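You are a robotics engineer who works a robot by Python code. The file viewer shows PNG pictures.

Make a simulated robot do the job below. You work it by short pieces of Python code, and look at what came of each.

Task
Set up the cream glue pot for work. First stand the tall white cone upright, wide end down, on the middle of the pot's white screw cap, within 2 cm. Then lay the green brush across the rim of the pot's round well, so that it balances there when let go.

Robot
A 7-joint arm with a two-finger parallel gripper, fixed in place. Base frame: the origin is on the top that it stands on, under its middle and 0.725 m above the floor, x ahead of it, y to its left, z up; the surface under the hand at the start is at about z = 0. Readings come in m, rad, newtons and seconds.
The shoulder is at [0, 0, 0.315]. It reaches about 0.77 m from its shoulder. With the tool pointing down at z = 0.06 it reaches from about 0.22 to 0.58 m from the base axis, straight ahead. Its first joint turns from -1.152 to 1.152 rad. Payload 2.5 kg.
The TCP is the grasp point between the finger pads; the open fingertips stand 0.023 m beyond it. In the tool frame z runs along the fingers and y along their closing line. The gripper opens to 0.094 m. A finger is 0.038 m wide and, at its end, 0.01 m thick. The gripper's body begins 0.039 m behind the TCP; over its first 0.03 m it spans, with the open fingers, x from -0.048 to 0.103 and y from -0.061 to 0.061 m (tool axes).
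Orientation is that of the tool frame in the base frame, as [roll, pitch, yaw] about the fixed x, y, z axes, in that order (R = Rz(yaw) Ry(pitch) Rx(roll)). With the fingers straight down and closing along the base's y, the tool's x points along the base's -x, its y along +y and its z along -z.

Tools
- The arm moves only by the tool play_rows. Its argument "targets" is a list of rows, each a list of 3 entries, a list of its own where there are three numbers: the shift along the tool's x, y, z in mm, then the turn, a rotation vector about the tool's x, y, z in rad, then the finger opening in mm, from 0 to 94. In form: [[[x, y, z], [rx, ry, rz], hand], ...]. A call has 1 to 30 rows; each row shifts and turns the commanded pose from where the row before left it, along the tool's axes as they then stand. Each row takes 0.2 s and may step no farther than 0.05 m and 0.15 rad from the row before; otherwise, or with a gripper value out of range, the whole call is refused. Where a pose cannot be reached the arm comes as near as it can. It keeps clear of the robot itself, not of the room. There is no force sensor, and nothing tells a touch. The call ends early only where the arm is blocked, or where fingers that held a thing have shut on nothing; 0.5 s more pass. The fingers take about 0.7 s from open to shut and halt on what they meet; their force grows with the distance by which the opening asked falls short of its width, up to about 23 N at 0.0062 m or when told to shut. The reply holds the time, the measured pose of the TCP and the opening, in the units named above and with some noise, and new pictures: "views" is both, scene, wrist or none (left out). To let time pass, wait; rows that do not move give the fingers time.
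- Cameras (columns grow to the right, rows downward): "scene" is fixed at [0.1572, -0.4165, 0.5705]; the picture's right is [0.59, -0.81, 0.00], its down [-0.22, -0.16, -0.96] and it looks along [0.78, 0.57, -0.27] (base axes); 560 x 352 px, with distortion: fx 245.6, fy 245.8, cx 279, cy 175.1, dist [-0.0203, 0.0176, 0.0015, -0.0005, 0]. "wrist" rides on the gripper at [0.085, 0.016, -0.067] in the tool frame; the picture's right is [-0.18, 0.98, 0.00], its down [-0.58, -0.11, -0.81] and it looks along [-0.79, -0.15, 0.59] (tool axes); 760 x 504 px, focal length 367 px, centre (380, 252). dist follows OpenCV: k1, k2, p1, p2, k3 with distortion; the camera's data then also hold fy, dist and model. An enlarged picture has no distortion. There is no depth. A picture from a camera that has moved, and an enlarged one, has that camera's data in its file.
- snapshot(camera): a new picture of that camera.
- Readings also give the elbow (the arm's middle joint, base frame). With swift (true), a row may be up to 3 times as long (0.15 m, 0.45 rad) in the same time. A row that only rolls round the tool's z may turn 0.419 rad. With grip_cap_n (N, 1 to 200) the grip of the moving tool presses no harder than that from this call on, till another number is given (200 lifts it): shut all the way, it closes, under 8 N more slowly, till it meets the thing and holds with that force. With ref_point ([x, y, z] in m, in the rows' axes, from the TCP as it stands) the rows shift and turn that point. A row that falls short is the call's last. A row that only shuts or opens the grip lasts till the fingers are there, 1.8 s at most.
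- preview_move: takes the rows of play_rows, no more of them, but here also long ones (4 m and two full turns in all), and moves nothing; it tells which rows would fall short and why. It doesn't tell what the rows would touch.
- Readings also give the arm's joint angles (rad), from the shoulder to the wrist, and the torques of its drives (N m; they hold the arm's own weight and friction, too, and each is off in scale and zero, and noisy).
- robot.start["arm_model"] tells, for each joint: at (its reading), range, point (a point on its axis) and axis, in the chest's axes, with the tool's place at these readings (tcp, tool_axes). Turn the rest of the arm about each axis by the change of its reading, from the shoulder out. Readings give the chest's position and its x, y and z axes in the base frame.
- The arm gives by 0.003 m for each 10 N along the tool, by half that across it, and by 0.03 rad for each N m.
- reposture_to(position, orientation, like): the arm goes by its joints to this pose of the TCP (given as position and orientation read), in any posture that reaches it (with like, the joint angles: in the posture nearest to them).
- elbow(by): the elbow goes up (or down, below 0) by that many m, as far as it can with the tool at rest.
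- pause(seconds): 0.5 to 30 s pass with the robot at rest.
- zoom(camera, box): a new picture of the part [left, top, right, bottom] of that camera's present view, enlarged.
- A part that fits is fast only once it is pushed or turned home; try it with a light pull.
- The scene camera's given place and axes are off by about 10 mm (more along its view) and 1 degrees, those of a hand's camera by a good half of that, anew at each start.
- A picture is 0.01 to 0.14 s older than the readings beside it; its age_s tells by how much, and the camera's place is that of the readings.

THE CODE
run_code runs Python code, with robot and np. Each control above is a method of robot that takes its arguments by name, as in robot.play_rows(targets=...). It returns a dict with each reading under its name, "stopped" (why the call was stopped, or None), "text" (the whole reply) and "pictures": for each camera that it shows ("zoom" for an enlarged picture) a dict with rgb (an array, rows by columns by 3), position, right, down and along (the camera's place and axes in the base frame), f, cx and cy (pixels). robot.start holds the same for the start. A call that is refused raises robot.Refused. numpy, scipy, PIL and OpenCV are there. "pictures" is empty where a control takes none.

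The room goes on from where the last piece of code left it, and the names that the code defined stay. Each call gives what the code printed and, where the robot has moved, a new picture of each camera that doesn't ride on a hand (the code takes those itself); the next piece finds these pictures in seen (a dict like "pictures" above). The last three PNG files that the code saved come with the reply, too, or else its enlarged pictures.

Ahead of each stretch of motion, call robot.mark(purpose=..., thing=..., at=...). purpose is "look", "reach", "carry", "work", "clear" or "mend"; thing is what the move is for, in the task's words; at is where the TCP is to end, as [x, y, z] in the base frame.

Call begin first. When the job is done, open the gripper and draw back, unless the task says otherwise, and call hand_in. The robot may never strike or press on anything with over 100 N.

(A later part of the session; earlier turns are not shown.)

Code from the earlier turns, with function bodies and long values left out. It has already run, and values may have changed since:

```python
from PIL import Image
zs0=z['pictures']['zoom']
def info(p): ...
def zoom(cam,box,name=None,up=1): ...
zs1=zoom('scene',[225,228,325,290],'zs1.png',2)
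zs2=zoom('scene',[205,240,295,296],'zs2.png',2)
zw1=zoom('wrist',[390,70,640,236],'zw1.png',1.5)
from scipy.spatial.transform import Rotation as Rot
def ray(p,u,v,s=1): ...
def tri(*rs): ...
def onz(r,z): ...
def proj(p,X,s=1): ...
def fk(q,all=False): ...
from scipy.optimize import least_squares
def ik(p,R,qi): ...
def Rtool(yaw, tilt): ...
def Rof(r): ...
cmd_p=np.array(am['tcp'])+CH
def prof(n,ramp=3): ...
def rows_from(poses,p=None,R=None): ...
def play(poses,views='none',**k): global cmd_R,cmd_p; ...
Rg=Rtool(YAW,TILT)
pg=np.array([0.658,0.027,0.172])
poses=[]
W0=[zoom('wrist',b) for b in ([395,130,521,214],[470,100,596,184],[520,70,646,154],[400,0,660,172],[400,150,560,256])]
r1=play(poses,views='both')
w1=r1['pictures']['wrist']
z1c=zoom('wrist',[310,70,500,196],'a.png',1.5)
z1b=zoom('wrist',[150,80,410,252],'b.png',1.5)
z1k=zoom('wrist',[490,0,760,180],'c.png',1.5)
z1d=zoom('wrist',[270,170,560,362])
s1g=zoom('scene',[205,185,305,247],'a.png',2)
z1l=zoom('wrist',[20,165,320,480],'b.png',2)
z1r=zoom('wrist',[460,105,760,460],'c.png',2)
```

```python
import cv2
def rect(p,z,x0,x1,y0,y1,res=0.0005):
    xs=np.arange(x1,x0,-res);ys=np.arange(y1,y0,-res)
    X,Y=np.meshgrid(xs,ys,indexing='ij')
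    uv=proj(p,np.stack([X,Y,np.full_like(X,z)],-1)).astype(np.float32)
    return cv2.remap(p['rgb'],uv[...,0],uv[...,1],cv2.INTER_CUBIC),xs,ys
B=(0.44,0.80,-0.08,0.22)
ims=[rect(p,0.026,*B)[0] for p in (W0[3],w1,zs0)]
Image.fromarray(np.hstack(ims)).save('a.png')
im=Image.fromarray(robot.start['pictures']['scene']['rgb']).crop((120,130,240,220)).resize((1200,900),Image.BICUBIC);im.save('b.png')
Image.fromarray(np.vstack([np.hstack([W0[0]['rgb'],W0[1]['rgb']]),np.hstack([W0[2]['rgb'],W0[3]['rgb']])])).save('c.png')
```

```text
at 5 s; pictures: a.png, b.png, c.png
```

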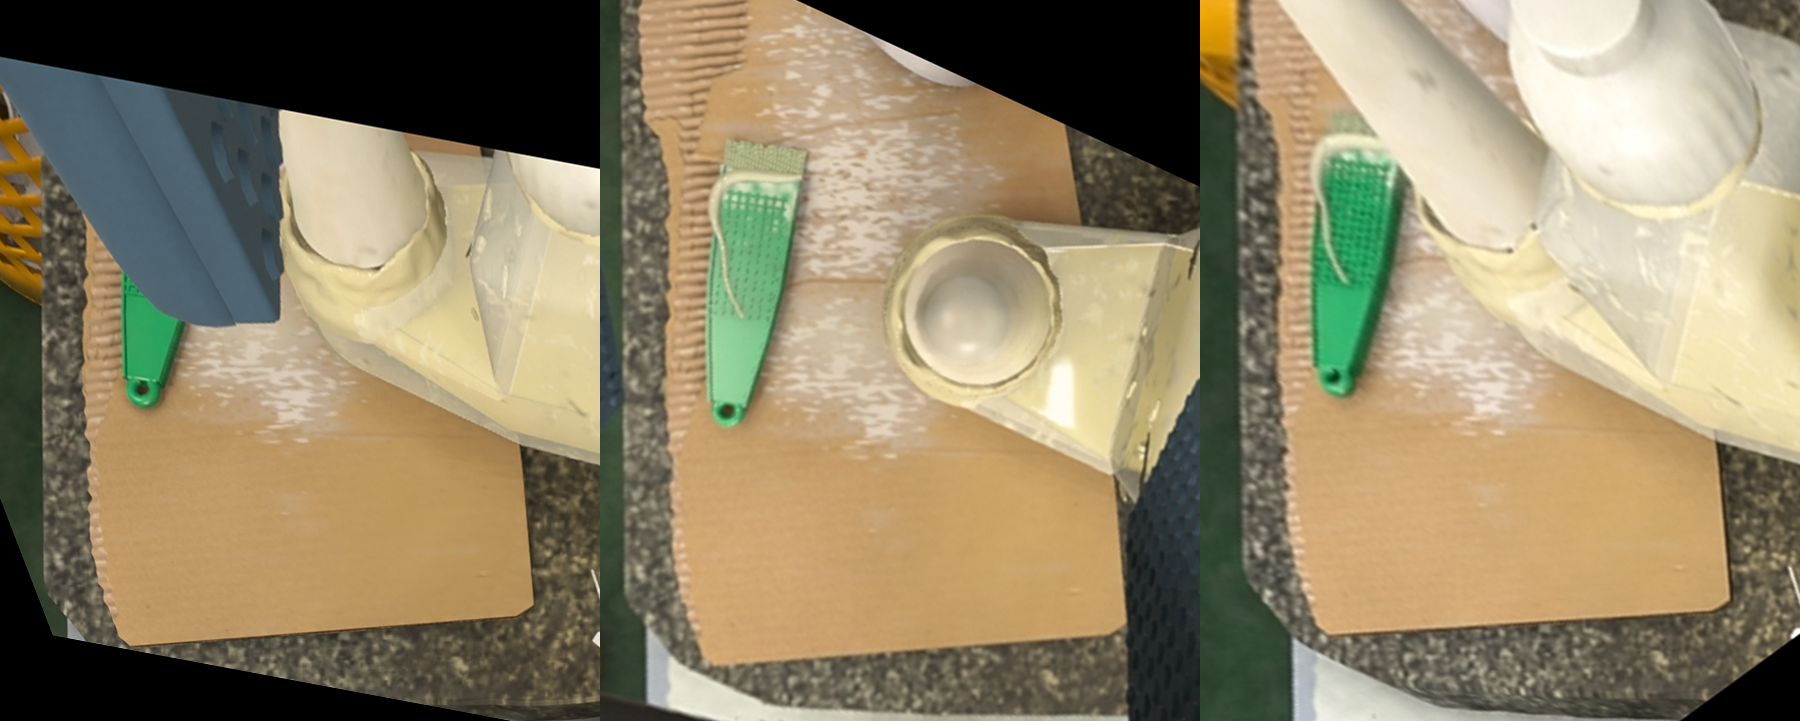

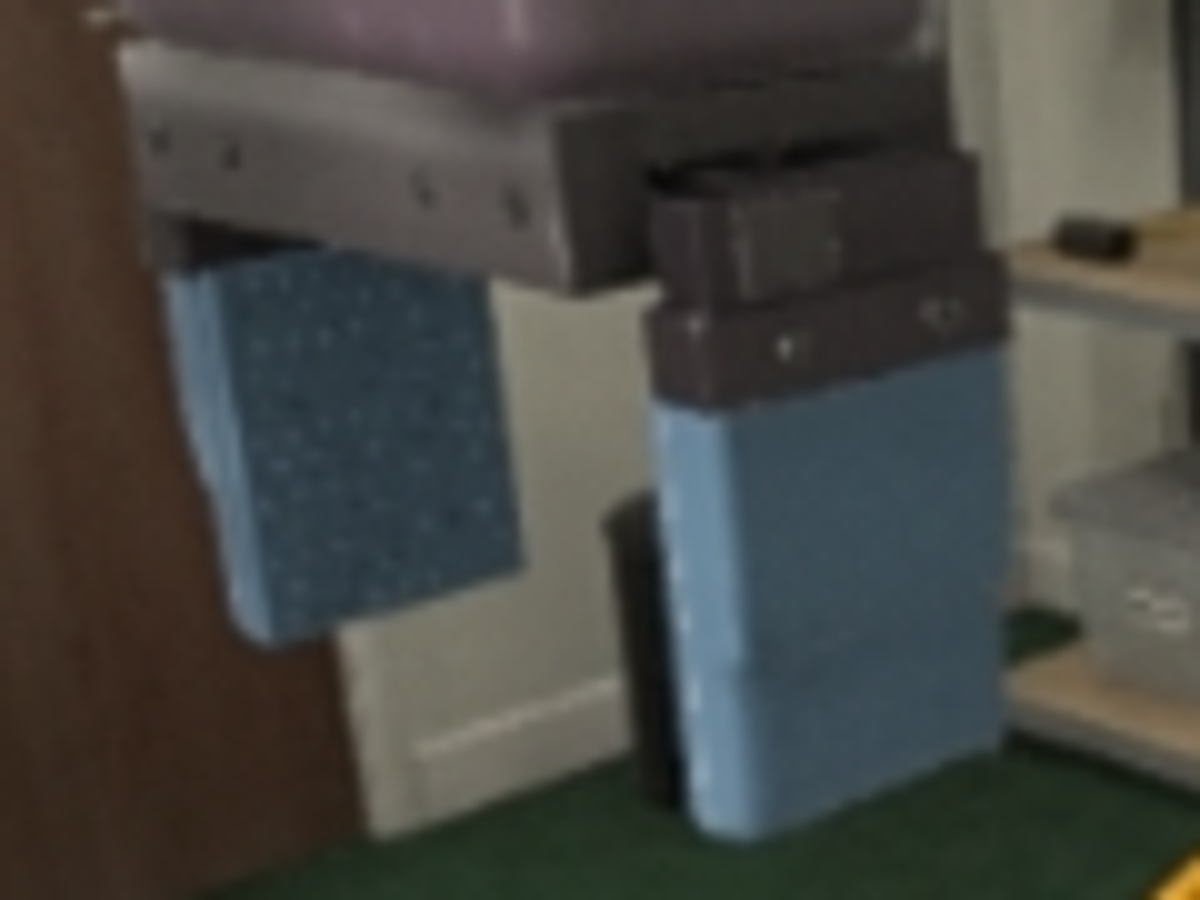

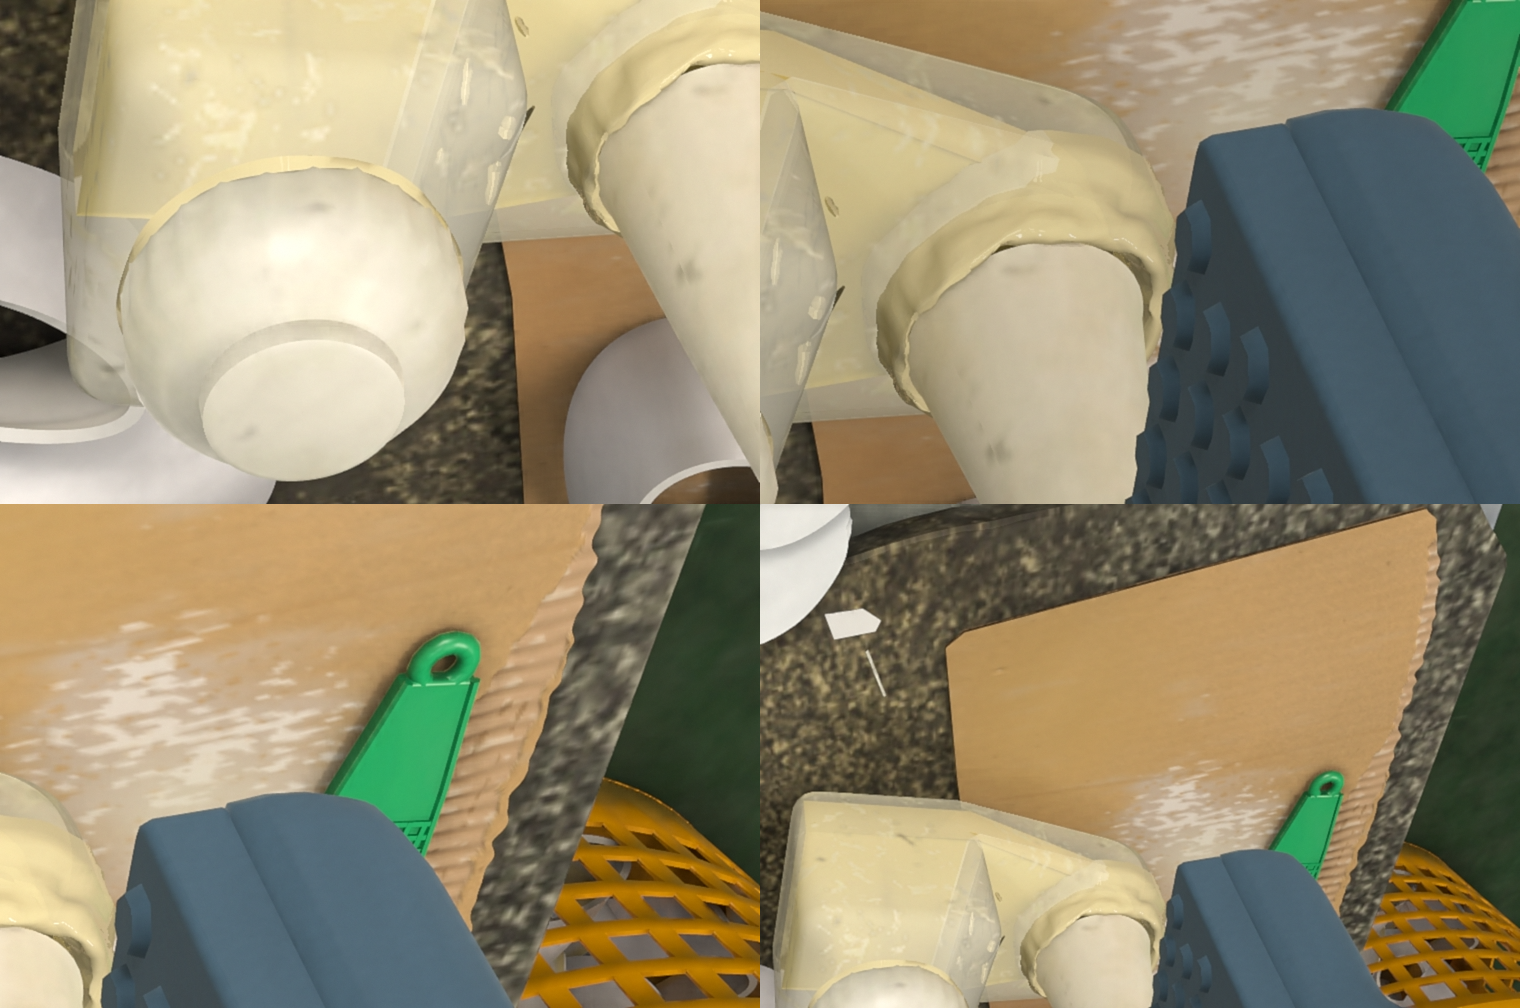

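```python
def Rc(p):
    M=np.stack([p['right'],p['down'],p['along']],1);U,_,V=np.linalg.svd(M);return U@V
def isscene(p): return abs(p['position'][1]+0.4165)<1e-3
def nrm(p,u,v,s=1):
    u=(u+.5)/s;v=(v+.5)/s   # continuous coords, centre of picture = cx
    if 'dist' in p:
        K=np.array([[p['f'],0,p['cx']],[0,p['fy'],p['cy']],[0,0,1]])
        return cv2.undistortPoints(np.array([[[u,v]]],float),K,np.array(p['dist'])).ravel()
    return np.array([(u-p['cx'])/p['f'],(v-p['cy'])/p['f']])
CAL=np.zeros(12)
def cam(p,cal=None):
    cal=CAL if cal is None else cal
    c=cal[6:12] if isscene(p) else cal[:6]
    if '_R' not in p: p['_R']=Rc(p)
    R=p['_R'];return np.array(p['position'])+R@c[:3],R@Rot.from_rotvec(c[3:]).as_matrix()
def cray(p,u,v,s=1,cal=None):
    o,R=cam(p,cal);d=R@np.r_[nrm(p,u,v,s),1];return o,d/np.linalg.norm(d)
def cproj(p,X,s=1,cal=None):
    o,R=cam(p,cal);d=(np.array(X)-o)@R
    return np.stack([(p['cx']+p['f']*d[...,0]/d[...,2])*s-.5,(p['cy']+p['f']*d[...,1]/d[...,2])*s-.5],-1)
def crect(p,z,x0,x1,y0,y1,res=0.0005):
    xs=np.arange(x1,x0,-res);ys=np.arange(y1,y0,-res)
    X,Y=np.meshgrid(xs,ys,indexing='ij')
    uv=cproj(p,np.stack([X,Y,np.full_like(X,z)],-1)).astype(np.float32)
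    return cv2.remap(p['rgb'],uv[...,0],uv[...,1],cv2.INTER_CUBIC)
def match(pa,pb,x,y,z,h=0.012,sr=0.018,res=0.0003):
    def g(im):
        im=im[...,2].astype(np.float32);return cv2.GaussianBlur(im,(0,0),1.5)-cv2.GaussianBlur(im,(0,0),12)
    A=g(crect(pa,z,x-h,x+h,y-h,y+h,res));Bm=g(crect(pb,z,x-h-sr,x+h+sr,y-h-sr,y+h+sr,res))
    m=cv2.matchTemplate(Bm,A,cv2.TM_CCOEFF_NORMED);i,j=np.unravel_index(m.argmax(),m.shape)
    d=np.array([sr-i*res,sr-j*res,0])
    return float(m.max()),d,cproj(pb,np.array([x,y,z])+d)
WP={}
for k,(x,y,pa,pbs) in enumerate([(0.590,0.078,z1d,[W0[2],zs2]),(0.607,0.088,z1d,[W0[2],zs2]),(0.605,0.115,z1d,[W0[2],zs2]),(0.578,0.09,z1d,[W0[2],zs2]),(0.466,-0.01,z1d,[W0[3],zs0]),(0.462,0.03,z1d,[W0[3],zs0]),(0.46,0.07,z1d,[W0[3],zs0])]):
    ob=[(pa,*cproj(pa,[x,y,0.026]),1)]
    for pb in pbs:
        sc,d,uv=match(pa,pb,x,y,0.026);print(k,round(sc,2),d.round(4))
        if sc>0.55: ob.append((pb,*uv,1))
    if len(ob)>1: WP['m%d'%k]=ob
WP['hole']=[(z1b,681,697,1.5),(W0[2],445,158,1),(zs2,208,428,2)]
WP['neckL']=[(z1b,636,695,1.5),(W0[2],479,180,1),(zs2,202,402,2)]
WP['c1']=[(z1l,1126,582,2),(W0[3],1425-760,509-504,1),(zs0,86,233,1)]
WP['c2']=[(z1r,873,483,2),(W0[3],964-760,632-504,1),(zs0,219,316,1)]
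WP['capmark']=[(z1k,988,307,1.5),(W0[0],248,431,1),(zs1,714,361,2)]
WP['glueend']=[(z1b,616,494,1.5),(zs2,356,346,2)]
WP['brL']=[(z1b,381,100,1.5),(zs2,541,196,2)]
WP['conemark']=[(zs1,399,333,2),(W0[0],686,271,1)]
WP['cc']=[(zs1,904,249,2),(zw1,425,729,1.5)]
s0=robot.start['pictures']['scene'];r0=robot.start
def S0(u,v): return (s0,120+(u+.5)/10-.5,130+(v+.5)/10-.5,1)
# tool points: name -> init (x,|y|,z), prior sigma, obs [(sx,sy,reading,obs)]
TP={
'tip':([0.018,0.047,0.023],[0.001,0.0007,0.0007],[(1,-1,r1,(z1l,645,47,2)),(1,1,r1,(z1r,905,54,2)),(-1,-1,r1,(z1l,828,280,2)),(1,1,r0,S0(272,645)),(-1,1,r0,S0(523,570))]),
'so':([0.03,0.035,-0.04],[.05]*3,[(1,-1,r1,(z1l,312,889,2)),(1,1,r1,(z1r,1169,882,2)),(1,1,r0,S0(160,140)),(1,-1,r0,S0(516,206))]),
'si':([0.03,0.02,-0.04],[.05]*3,[(1,-1,r1,(z1l,638,873,2)),(1,1,r1,(z1r,760,903,2)),(1,1,r0,S0(231,155)),(1,-1,r0,S0(423,188))]),
'base':([0.018,0.047,-0.02],[0.002,0.001,.05],[(1,-1,r1,(z1l,420,588,2)),(1,1,r1,(z1r,1140,558,2))]),
'blk':([0.02,0.066,-0.03],[.05]*3,[(1,-1,r1,(z1l,158,735,2)),(1,1,r1,(z1r,1500,672,2))]),
'step':([0.017,0.06,0.005],[.002,.05,.05],[(1,-1,r1,(z1l,434,250,2)),(1,1,r1,(z1r,1156,194,2))]),
'fs':([0.01,0.066,-0.025],[.05]*3,[(1,1,r1,(s1g,591,364,2)),(-1,1,r1,(s1g,535,430,2)),(1,-1,r0,S0(795,345)),(-1,-1,r0,S0(942,312))]),
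'tipo':([0.0175,0.053,0.0225],[.001,.002,.001],[(1,1,r1,(s1g,711,463,2)),(-1,1,r1,(s1g,612,577,2))]),
}
CIR={'cap':([0.62,-0.093,0.178,0.024],[(z1k,u,v,1.5) for u,v in [(584,460),(600,370),(660,262),(760,178),(910,133),(620,575),(700,637),(900,628)]]+[(W0[0],u,v,1) for u,v in [(202,418),(310,339),(404,403),(295,481),(240,359),(375,358)]]+[(zs1,u,v,2) for u,v in [(563,352),(660,293),(758,355),(660,416),(600,402),(725,400)]])}
def ba(verbose=True):
    global CAL
    x0=[CAL];wn=list(WP);tn=list(TP);cn=list(CIR)
    for n in wn: x0.append(tri(*[cray(*o) for o in WP[n]])[0])
    for n in tn: x0.append(np.array(TP[n][0]))
    for n in cn: x0.append(np.array(CIR[n][0]))
    x0=np.concatenate(x0)
    def res1(o,X,cal,sm):
        c,d=cray(*o,cal=cal);v=X-c;L=np.linalg.norm(v)
        return np.cross(v,d)/np.hypot(sm,0.0008*L)
    def f(x,show=False):
        cal=x[:12];out=[cal/np.array([.004,.004,.005,.007,.007,.007,.007,.007,.012,.012,.012,.012])];i=12
        for n in wn:
            X=x[i:i+3];i+=3;rr=[res1(o,X,cal,0.0003) for o in WP[n]];out+=rr
            if show:print(n,X.round(4),[round(float(np.linalg.norm(a)),1) for a in rr])
        for n in tn:
            X=x[i:i+3];i+=3;out.append((X-TP[n][0])/np.array(TP[n][1]))
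            rr=[res1(o,np.array(r['position'])+Rof(r)@(X*[sx,sy,1]),cal,0.0006 if isscene(o[0]) else 0.0003) for sx,sy,r,o in TP[n][2]];out+=rr
            if show:print(n,X.round(4),[round(float(np.linalg.norm(a)),1) for a in rr])
        for n in cn:
            X=x[i:i+4];i+=4;rr=[]
            for o in CIR[n][1]:
                c,d=cray(*o,cal=cal);P=c+d*(X[2]-c[2])/d[2];rr.append((np.linalg.norm(P[:2]-X[:2])-X[3])/0.0007)
            out.append(np.array(rr))
            if show:print(n,X.round(4),np.round(rr,1))
        return np.concatenate(out)
    s=least_squares(f,x0,loss='soft_l1',f_scale=2,x_scale=0.01)
    CAL=s.x[:12];f(s.x,verbose)
    sd=np.sqrt(np.diag(np.linalg.inv(s.jac.T@s.jac)))
    print('cal',CAL.round(4));print('sd',sd[:12].round(4),sd[12:15].round(4),sd[-4:].round(4))
ba()
```

```text
0 0.95 [ 0.0084 -0.0054  0.    ]
0 0.94 [ 0.012  -0.0048  0.    ]
1 0.97 [ 0.0081 -0.0057  0.    ]
1 0.96 [ 0.012  -0.0051  0.    ]
2 0.97 [ 0.0081 -0.0063  0.    ]
2 0.97 [ 0.0123 -0.0054  0.    ]
3 0.98 [ 0.0087 -0.0057  0.    ]
3 0.98 [ 0.0123 -0.0051  0.    ]
4 0.99 [ 0.0075 -0.0045  0.    ]
4 0.97 [ 0.0102 -0.0054  0.    ]
5 0.96 [ 0.0075 -0.0051  0.    ]
5 0.95 [ 0.0108 -0.0063  0.    ]
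6 0.51 [ 0.0078 -0.0057  0.    ]
6 0.96 [ 0.0114 -0.0072  0.    ]
m0 [0.5946 0.0725 0.029 ] [0.1, 0.1, 0.1]
m1 [0.6111 0.0819 0.0291] [0.0, 0.1, 0.2]
m2 [0.6094 0.1078 0.0291] [0.1, 0.1, 0.3]
m3 [0.5832 0.0841 0.0291] [0.1, 0.1, 0.3]
m4 [ 0.4729 -0.0111  0.026 ] [0.1, 0.3, 0.3]
m5 [0.4695 0.0278 0.026 ] [0.1, 0.3, 0.4]
m6 [0.468  0.0667 0.026 ] [0.2, 0.3]
hole [0.6004 0.1459 0.0321] [0.8, 0.7, 1.3]
neckL [0.6051 0.1534 0.0354] [0.7, 1.2, 0.6]
c1 [0.4778 0.155  0.0295] [0.7, 0.9, 1.1]
c2 [ 0.4899 -0.0348  0.0289] [1.4, 0.2, 2.6]
capmark [ 0.6212 -0.1038  0.1806] [0.2, 0.2, 0.6]
glueend [0.6445 0.1365 0.0359] [0.2, 0.4]
brL [0.7293 0.1449 0.032 ] [0.4, 0.9]
conemark [0.635  0.0052 0.1352] [0.7, 0.5]
cc [ 0.8919 -0.0046  0.0262] [0.3, 0.2]
tip [0.0182 0.0475 0.0224] [0.6, 0.4, 0.2, 0.2, 0.4]
so [ 0.0257  0.0392 -0.0478] [0.3, 0.5, 0.6, 0.5]
si [ 0.0257  0.0215 -0.0478] [0.3, 0.5, 0.6, 0.7]
base [ 0.0189  0.0473 -0.0289] [0.6, 0.7]
blk [ 0.0198  0.0609 -0.0376] [0.6, 0.6]
step [0.0185 0.0598 0.0008] [0.3, 0.2]
fs [ 0.0098  0.0614 -0.033 ] [0.2, 0.4, 0.3, 0.2]
tipo [0.0181 0.0546 0.0231] [0.8, 0.8]
cap [ 0.6176 -0.0914  0.1803  0.023 ] [ 0.  -0.   0.1 -0.2 -0.5 -0.1 -0.2 -0.3 -0.5 -0.4  0.6  0.3  0.3 -1.4
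  0.1  0.6 -0.1  1.   0.7  0. ]
cal [ 0.0031 -0.0048  0.0082  0.0047 -0.0016  0.0106 -0.0062 -0.0092  0.0049
 -0.0151  0.0028  0.0028]
sd [0.0002 0.0007 0.0008 0.0017 0.001  0.0016 0.0011 0.0012 0.0014 0.0017
 0.0018 0.0019] [0.0005 0.0004 0.0013] [0.0005 0.0004 0.0008 0.0002]
at 5 s; pictures: none, as the robot has not moved
```

```python
sil=[(zs1,u,v,2) for u,v in [(333,110),(316,210),(297,320),(280,420),(418,110),(438,210),(459,320),(477,420)]]+[(W0[1],u-760,v,1) for u,v in [(930,413),(975,500)]]+[(W0[0],u,v,1) for u,v in [(625,240),(685,355),(740,455)]]
basec=[(z1c,u,v,1.5) for u,v in [(320,410),(335,510),(400,612),(480,655),(560,667),(660,646),(750,582),(805,500),(824,410),(800,290),(720,185),(590,143),(500,157),(400,220),(345,300)]]
def fc(x):
    cx,cy,r15,k,zb=x;o=[]
    for ob in sil:
        c,d=cray(*ob);t=np.linspace(0.3,0.9,3000);P=c+t[:,None]*d
        o.append((np.hypot(P[:,0]-cx,P[:,1]-cy)-(r15-k*(P[:,2]-0.15))).min())
    for ob in basec:
        c,d=cray(*ob);P=c+d*(zb-c[2])/d[2];o.append(np.hypot(P[0]-cx,P[1]-cy)-(r15-k*(zb-.15)))
    return np.array(o)*1000
s=least_squares(fc,[.65,.027,.017,.16,.075],x_scale=[.01,.01,.01,.1,.01]);print(s.x.round(4),s.fun.round(1))
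CONE=s.x
print('rbase',CONE[2]-CONE[3]*(CONE[4]-.15))
print('tip',tri(cray(zs1,376,72,2),(np.r_[CONE[:2],0],np.array([0,0,1.]))))
print('tipc',onz(cray(z1c,538,447,1.5),0.19))
Image.fromarray(np.hstack([crect(z1c,0.08,0.60,0.70,-0.025,0.075,0.000125),crect(z1b,0.035,0.585,0.745,0.09,0.19,0.0002)[:800]])).save('a.png')
```

```text
[0.6469 0.0233 0.0183 0.1654 0.0904] [-1.8 -1.3 -0.7 -0.2  1.   0.6 -0.1 -1.  -1.2  0.3 -1.4  0.6  1.5  0.4
  0.9  1.6  1.   0.5  0.1 -0.1  0.2  0.1 -0.1  0.2 -0.2 -0.4 -0.2 -0. ]
rbase 0.02819893307276336
tip (array([0.6475, 0.0226, 0.2017]), [0.001, 0.001])
tipc [0.647  0.0215 0.19  ]
at 5 s; pictures: a.png
```

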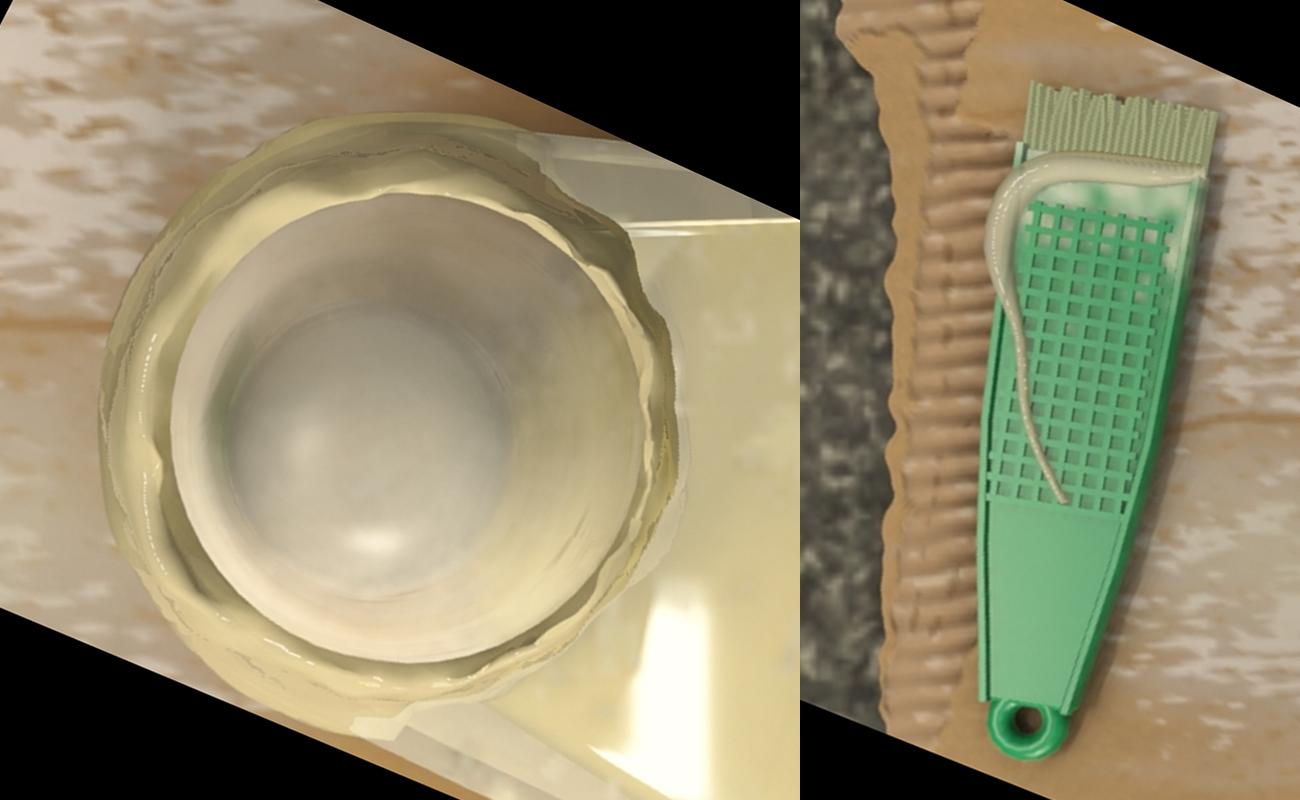

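```python
cmd_p=cmd_p+np.array([-0.0006,-0.0005,0.0])
pg=np.array([0.6436,0.0238,0.178])
robot.mark(purpose='reach',thing='tall white cone',at=[float(x) for x in pg])
p0=cmd_p.copy()
poses=[(p0+(pg-p0)*np.array([1-(1-s)**1.4,1-(1-s)**2,s]),Rg,94-38*s) for s in prof(7,2)]
r2=play(poses,views='wrist')
w2=r2['pictures']['wrist'];Image.fromarray(w2['rgb']).resize((1520,1008),Image.LANCZOS).save('a.png')
s2=zoom('scene',[205,215,325,290],'b.png',2)
print(cproj(w2,[[.6475,.0228,.2],[.6475,.0228,.15],r2['position']],2))
```

```text
t: 7.3
position: [0.6457, 0.0256, 0.179]
orientation: [3.141, -0.609, -0.254]
opening: 0.0555
joint angles: [0.08, 1.089, 0.356, 1.004, -0.857, 0.616, -2.29]
joint torques: [0.46, -11.64, 0.8, -5.72, -0.25, -0.25, -0.1]
elbow: [0.2769, -0.0147, 0.4343]
joints allow a turn about the tool's z of: [6.283, -0.698]
chest position: [-0.0004, 0.0006, 0.3154]
chest axes: [[1.0, 0.0, 0.0], [0.0, 1.0, 0.0], [0.0, 0.0, 1.0]]
stopped None err mm [2.1 1.8 1. ] rot [-0.      0.0019 -0.0043]
{'position': array([ 0.1572, -0.4165,  0.5705]), 'right': array([ 0.5889, -0.8082,  0.    ]), 'down': array([-0.2198, -0.1602, -0.9623]), 'along': array([ 0.7777,  0.5667, -0.272 ]), 'f': 1142.7, 'cx': 345.1, 'cy': -185.3, 'age_s': 0.091, 'rgb': (350, 560, 3)}
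[[719.83058278 556.47592428]
 [764.20624664 442.67930659]
 [730.48747025 514.3477823 ]]
at 7 s; pictures: scene, a.png, b.png
```

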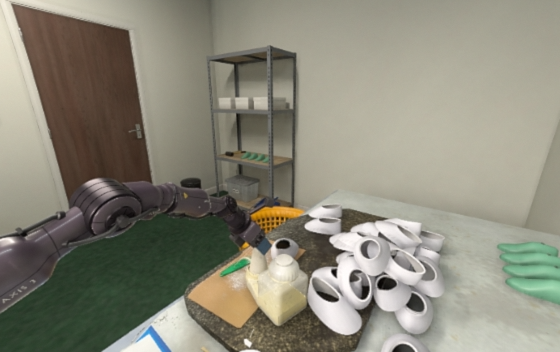

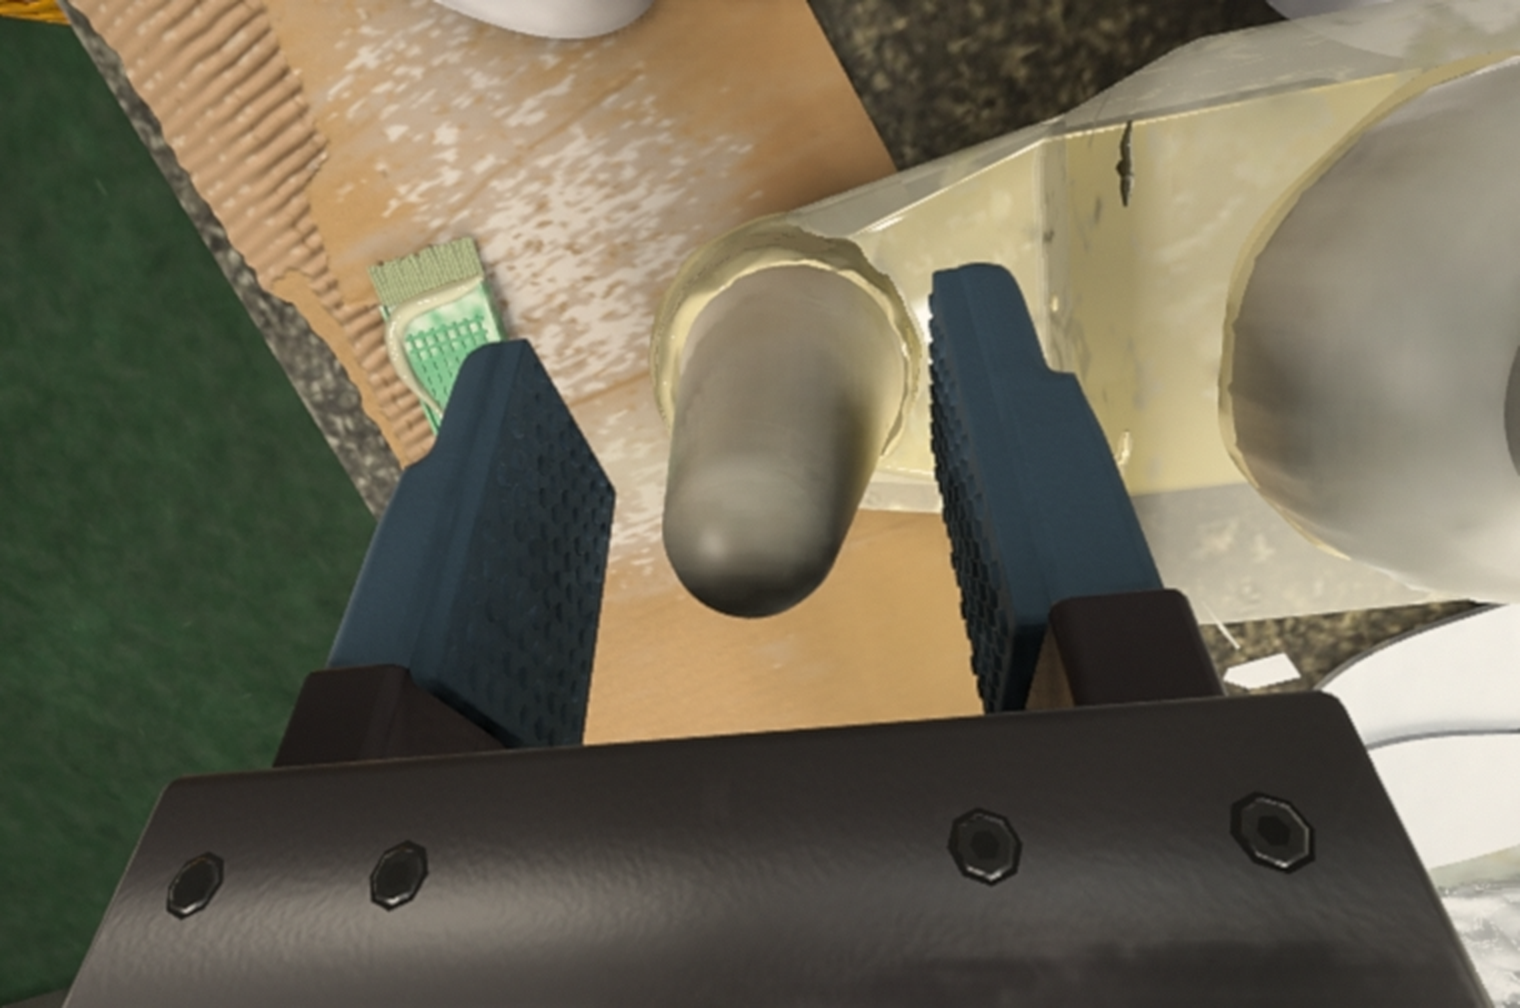

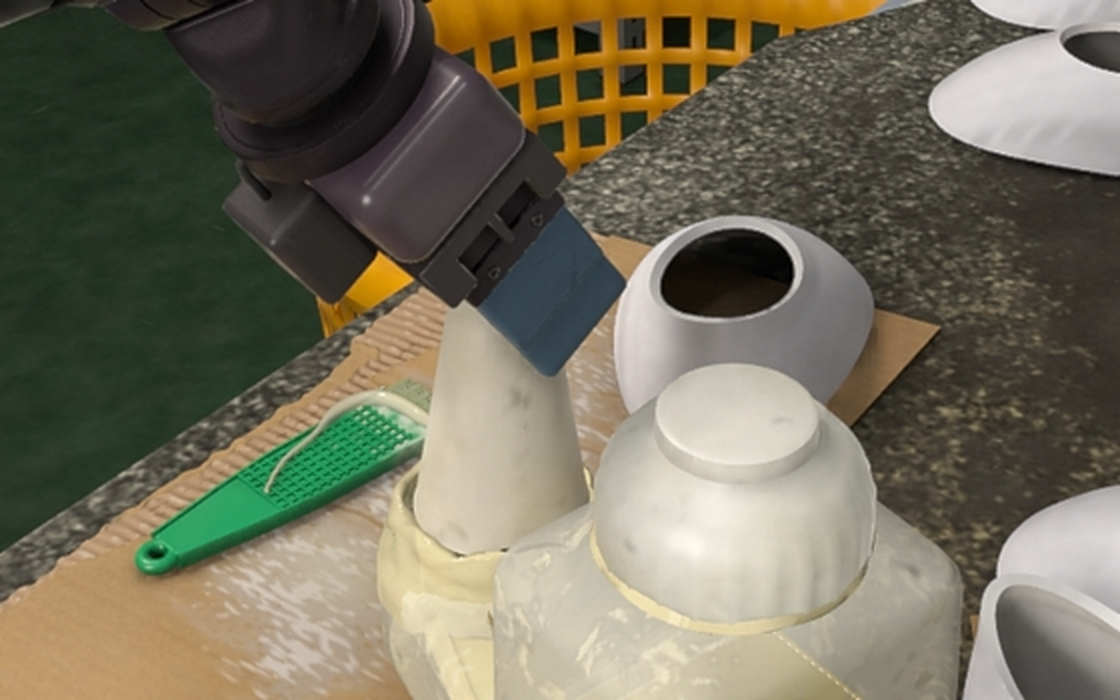

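```python
sn=robot.snapshot(camera='wrist');print(sn['text'],list(sn))
w2b=sn['pictures']['wrist'];print(info(w2),info(w2b))
z2=zoom('wrist',[230,100,560,320],'a.png',2)
def toolpose(p):
    # tool pose from the nominal camera pose
    R=Rc(p)@RCT.T;return np.array(p['position'])-R@PCT,R
RCT=Rof(r1).T@Rc(w1);PCT=Rof(r1).T@(w1['position']-np.array(r1['position']))
print(PCT,Rof(r2).T@(w2['position']-np.array(r2['position'])))
print(toolpose(w2)[0],toolpose(w2b)[0],toolpose(z2)[0])
def draw(p,curves,name,s=2):
    im=cv2.resize(p['rgb'],None,fx=s,fy=s,interpolation=cv2.INTER_CUBIC)
    for c in curves:
        uv=cproj(p,np.array(c),s);cv2.polylines(im,[np.round(uv*16).astype(np.int32)],False,(255,0,0),1,cv2.LINE_AA,4)
    Image.fromarray(im).save(name)
def circ(x,y,z,r):
    a=np.linspace(0,2*np.pi,80);return np.stack([x+r*np.cos(a),y+r*np.sin(a),z+0*a],1)
draw(z2,[circ(.6475,.0228,z,0.0183-.165*(z-.15)) for z in (0.085,0.15,0.195)],'a.png')
for x,y in [(0.70,0.08),(0.73,0.05),(0.67,0.09),(0.75,0.12)]:
    print(match(w1,w2b,x,y,0.029)[:2])
```

```text
taken ['stopped', 'text', 'taken', 'pictures']
{'position': array([0.6709, 0.0017, 0.2825]), 'right': array([-0.3928, -0.9136, -0.105 ]), 'down': array([-0.8804,  0.3407,  0.3299]), 'along': array([-0.2656,  0.222 , -0.9382]), 'f': 366.7, 'cx': 380.0, 'cy': 252.0, 'age_s': 0.071, 'rgb': (504, 760, 3), '_R': array([[-0.39283704, -0.88041528, -0.26560871],
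       [-0.91359653,  0.34066481,  0.22201097],
       [-0.10497831,  0.32987333, -0.9381701 ]])} {'position': array([0.6709, 0.0017, 0.2825]), 'right': array([-0.3928, -0.9136, -0.105 ]), 'down': array([-0.8804,  0.3407,  0.3299]), 'along': array([-0.2656,  0.222 , -0.9382]), 'f': 366.7, 'cx': 380.0, 'cy': 252.0, 'age_s': 0.071, 'rgb': (504, 760, 3)}
{'position': array([0.6709, 0.0017, 0.2825]), 'right': array([-0.3928, -0.9136, -0.105 ]), 'down': array([-0.8804,  0.3407,  0.3299]), 'along': array([-0.2656,  0.222 , -0.9382]), 'f': 840.1, 'cx': 345.6, 'cy': 348.2, 'age_s': 0.071, 'rgb': (504, 760, 3)}
[ 0.08473578  0.01476493 -0.06713423] [ 0.08413916  0.01684098 -0.06749432]
[0.64432155 0.02353936 0.17895393] [0.64432155 0.02353936 0.17895393] [0.64432155 0.02353936 0.17895393]
(0.9853797554969788, array([ 0.    , -0.0012,  0.    ]))
(0.9762166142463684, array([ 0.    , -0.0012,  0.    ]))
(0.9819616675376892, array([ 0.    , -0.0012,  0.    ]))
(0.9802765846252441, array([ 0.    , -0.0012,  0.    ]))
at 7 s; pictures: a.png
```

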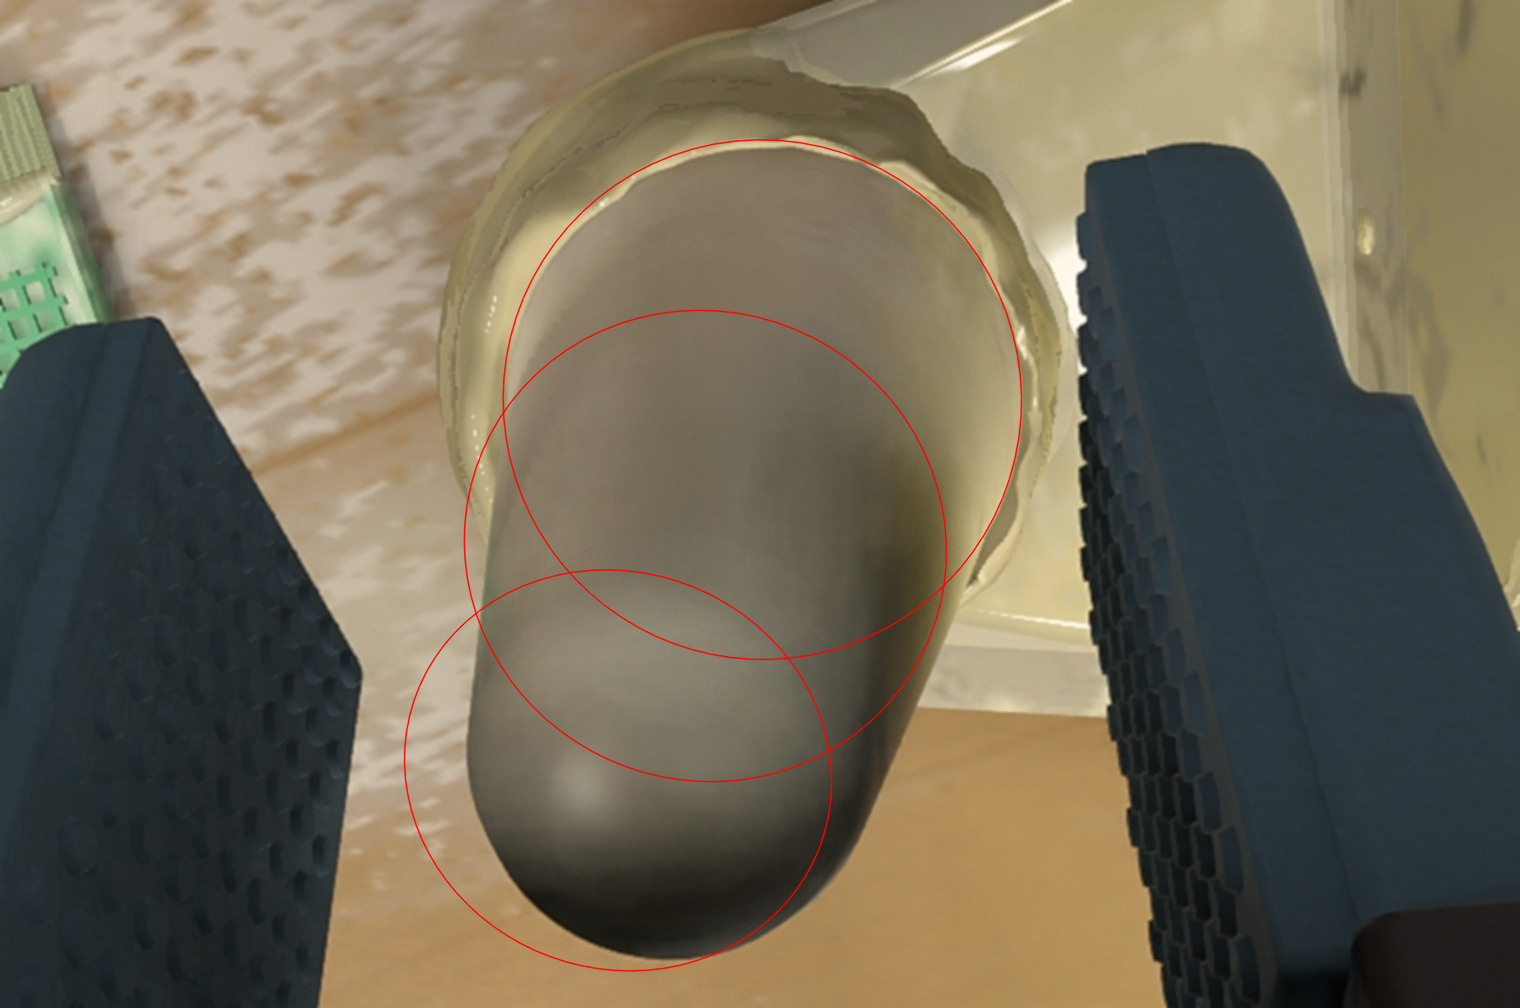

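```python
pg2=cmd_p+Rg[:,1]*0.001
r3=play([(pg2,Rg,46),(pg2,Rg,0)],views='wrist',grip_cap_n=10)
z3=zoom('wrist',[230,100,560,320],'a.png',2)
s3=zoom('scene',[205,215,325,290],'b.png',2)
```

```text
t: 8.9
position: [0.645, 0.0233, 0.1788]
orientation: [3.141, -0.609, -0.254]
opening: 0.0345
joint angles: [0.082, 1.087, 0.356, 1.007, -0.857, 0.614, -2.292]
joint torques: [0.38, -11.29, 0.74, -5.84, -0.23, -0.26, -0.06]
elbow: [0.2777, -0.0149, 0.4317]
joints allow a turn about the tool's z of: [6.283, -0.698]
chest position: [-0.0004, 0.0006, 0.3154]
chest axes: [[1.0, 0.0, 0.0], [0.0, 1.0, 0.0], [0.0, 0.0, 1.0]]
stopped None err mm [1.6 0.5 0.8] rot [-0.      0.0019 -0.0043]
{'position': array([ 6.715e-01, -1.000e-04,  2.825e-01]), 'right': array([-0.3906, -0.9146, -0.1041]), 'down': array([-0.8813,  0.3388,  0.3291]), 'along': array([-0.2658,  0.2203, -0.9386]), 'f': 840.1, 'cx': 345.6, 'cy': 348.2, 'age_s': 0.103, 'rgb': (504, 760, 3)}
{'position': array([ 0.1572, -0.4165,  0.5705]), 'right': array([ 0.5889, -0.8082,  0.    ]), 'down': array([-0.2198, -0.1602, -0.9623]), 'along': array([ 0.7777,  0.5667, -0.272 ]), 'f': 1142.7, 'cx': 345.1, 'cy': -185.3, 'age_s': 0.082, 'rgb': (350, 560, 3)}
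at 10 s; pictures: scene, a.png, b.png
```

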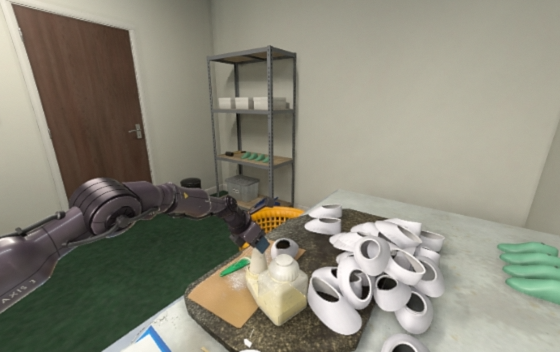

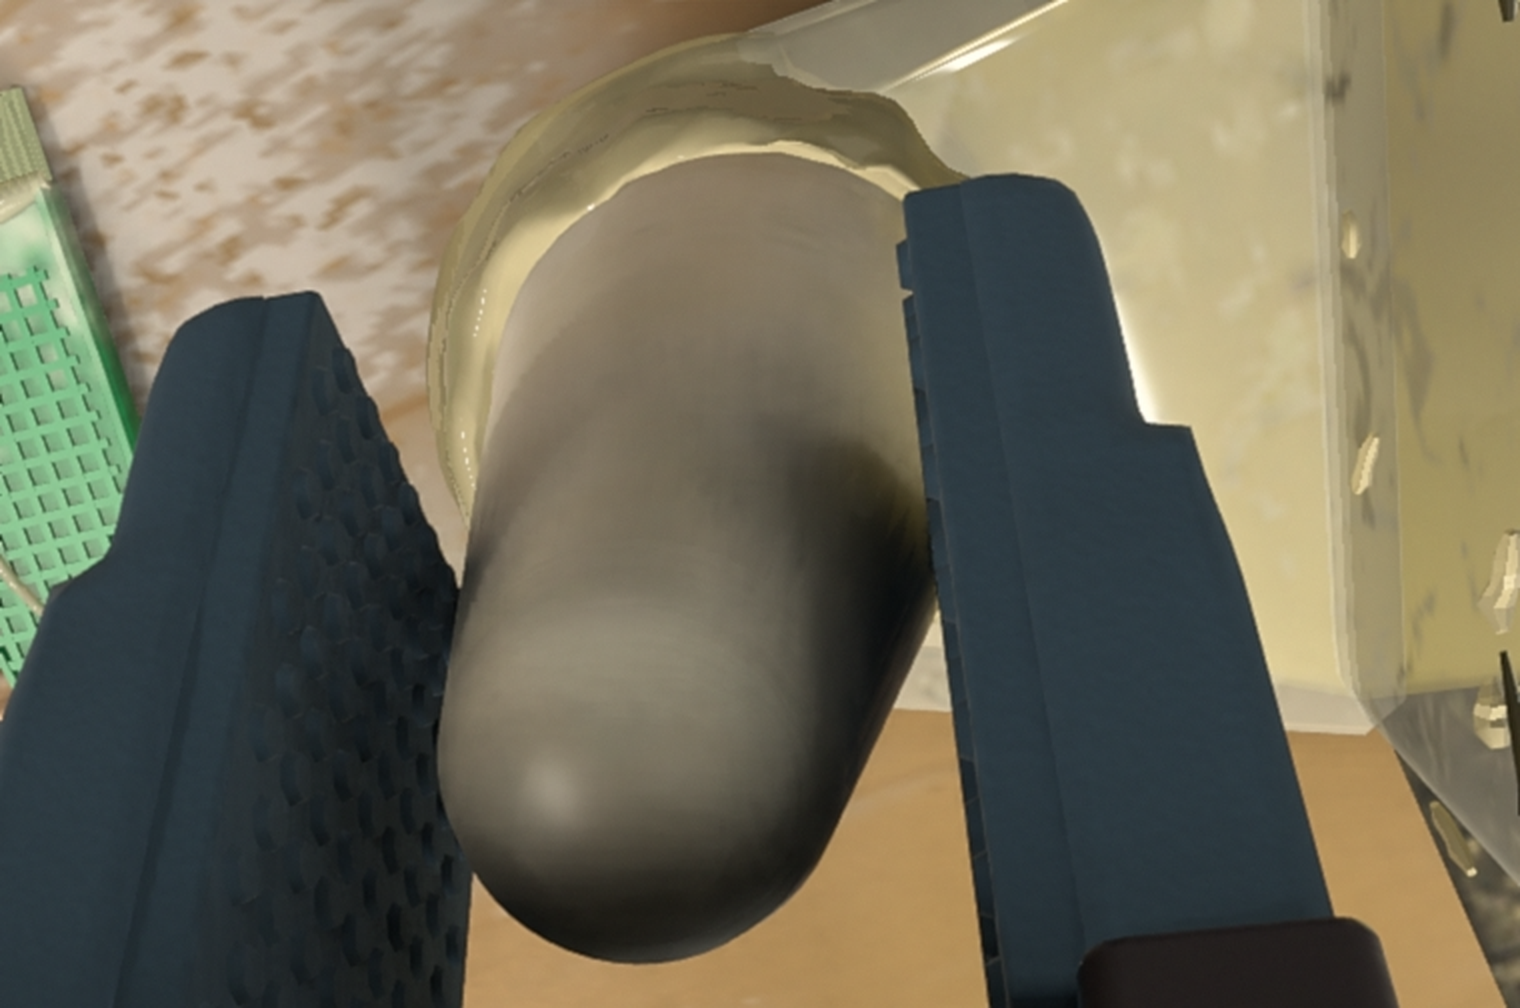

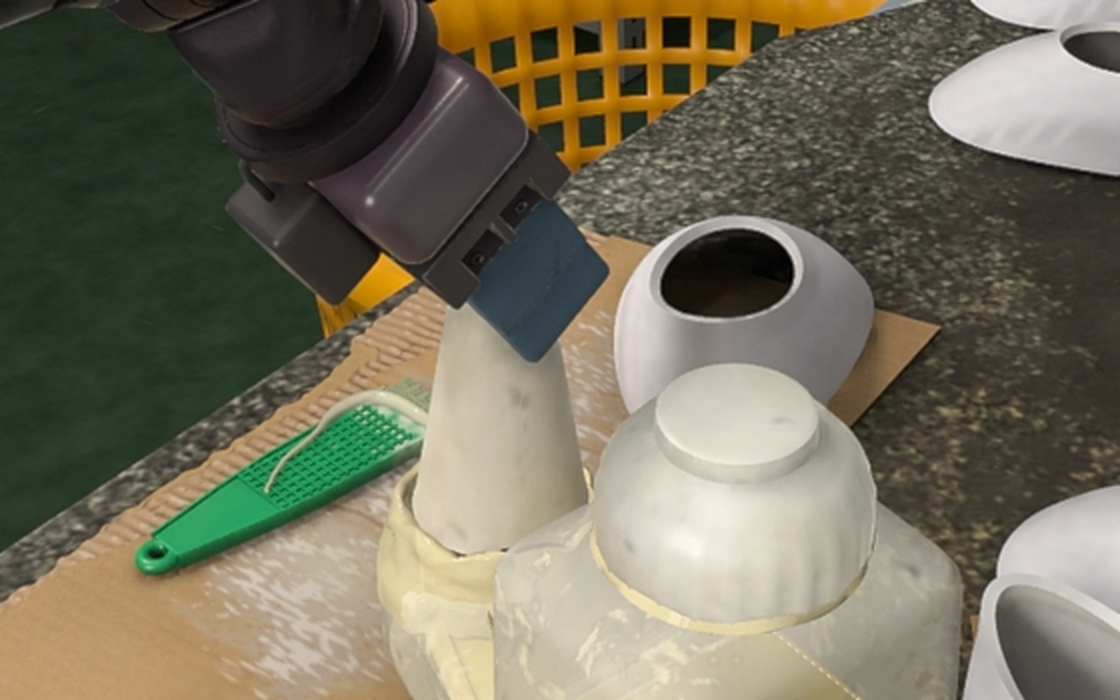

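```python
robot.mark(purpose='carry',thing='tall white cone',at=[0.614,-0.091,0.28])
p0=cmd_p.copy();dv=np.array([0.6176-0.6472,-0.0914-0.0215,0]);u=dv/np.linalg.norm(dv)
zs=[.004,.012,.025,.043,.064,.085,.103,.116,.123,.125];hs=[0,0,0,0,0,.002,.007,.015,.023,.028]
r4=play([(p0+u*h+[0,0,z],Rg,0) for z,h in zip(zs,hs)],views='wrist')
w4=r4['pictures']['wrist'];Image.fromarray(w4['rgb']).resize((1520,1008),Image.LANCZOS).save('a.png')
s4=zoom('scene',[215,175,335,250],'b.png',2)
s4w=zoom('scene',[225,235,320,294],'c.png',2)
```

```text
t: 13.0
position: [0.6364, -0.0027, 0.3013]
orientation: [-3.141, -0.607, -0.254]
opening: 0.0345
joint angles: [0.183, 0.902, 0.482, 0.958, -0.737, 0.831, -2.505]
joint torques: [0.91, -11.17, 0.93, -5.89, -0.23, -0.42, -0.1]
elbow: [0.2486, -0.0337, 0.483]
joints allow a turn about the tool's z of: [6.109, -0.524]
chest position: [-0.0004, 0.0006, 0.3154]
chest axes: [[1.0, 0.0, 0.0], [0.0, 1.0, 0.0], [0.0, 0.0, 1.0]]
stopped None err mm [ 0.1  1.6 -1.7] rot [ 0.0014  0.0036 -0.0037]
{'position': array([ 0.1573, -0.4165,  0.5705]), 'right': array([ 0.589 , -0.8082,  0.    ]), 'down': array([-0.2198, -0.1602, -0.9623]), 'along': array([ 0.7777,  0.5668, -0.272 ]), 'f': 1143.5, 'cx': 298.4, 'cy': 0.9, 'age_s': 0.092, 'rgb': (350, 560, 3)}
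{'position': array([ 0.1573, -0.4165,  0.5705]), 'right': array([ 0.589 , -0.8082,  0.    ]), 'down': array([-0.2198, -0.1602, -0.9623]), 'along': array([ 0.7777,  0.5668, -0.272 ]), 'f': 1443.9, 'cx': 318.2, 'cy': -351.0, 'age_s': 0.092, 'rgb': (350, 560, 3)}
at 13 s; pictures: scene, a.png, b.png, c.png
```

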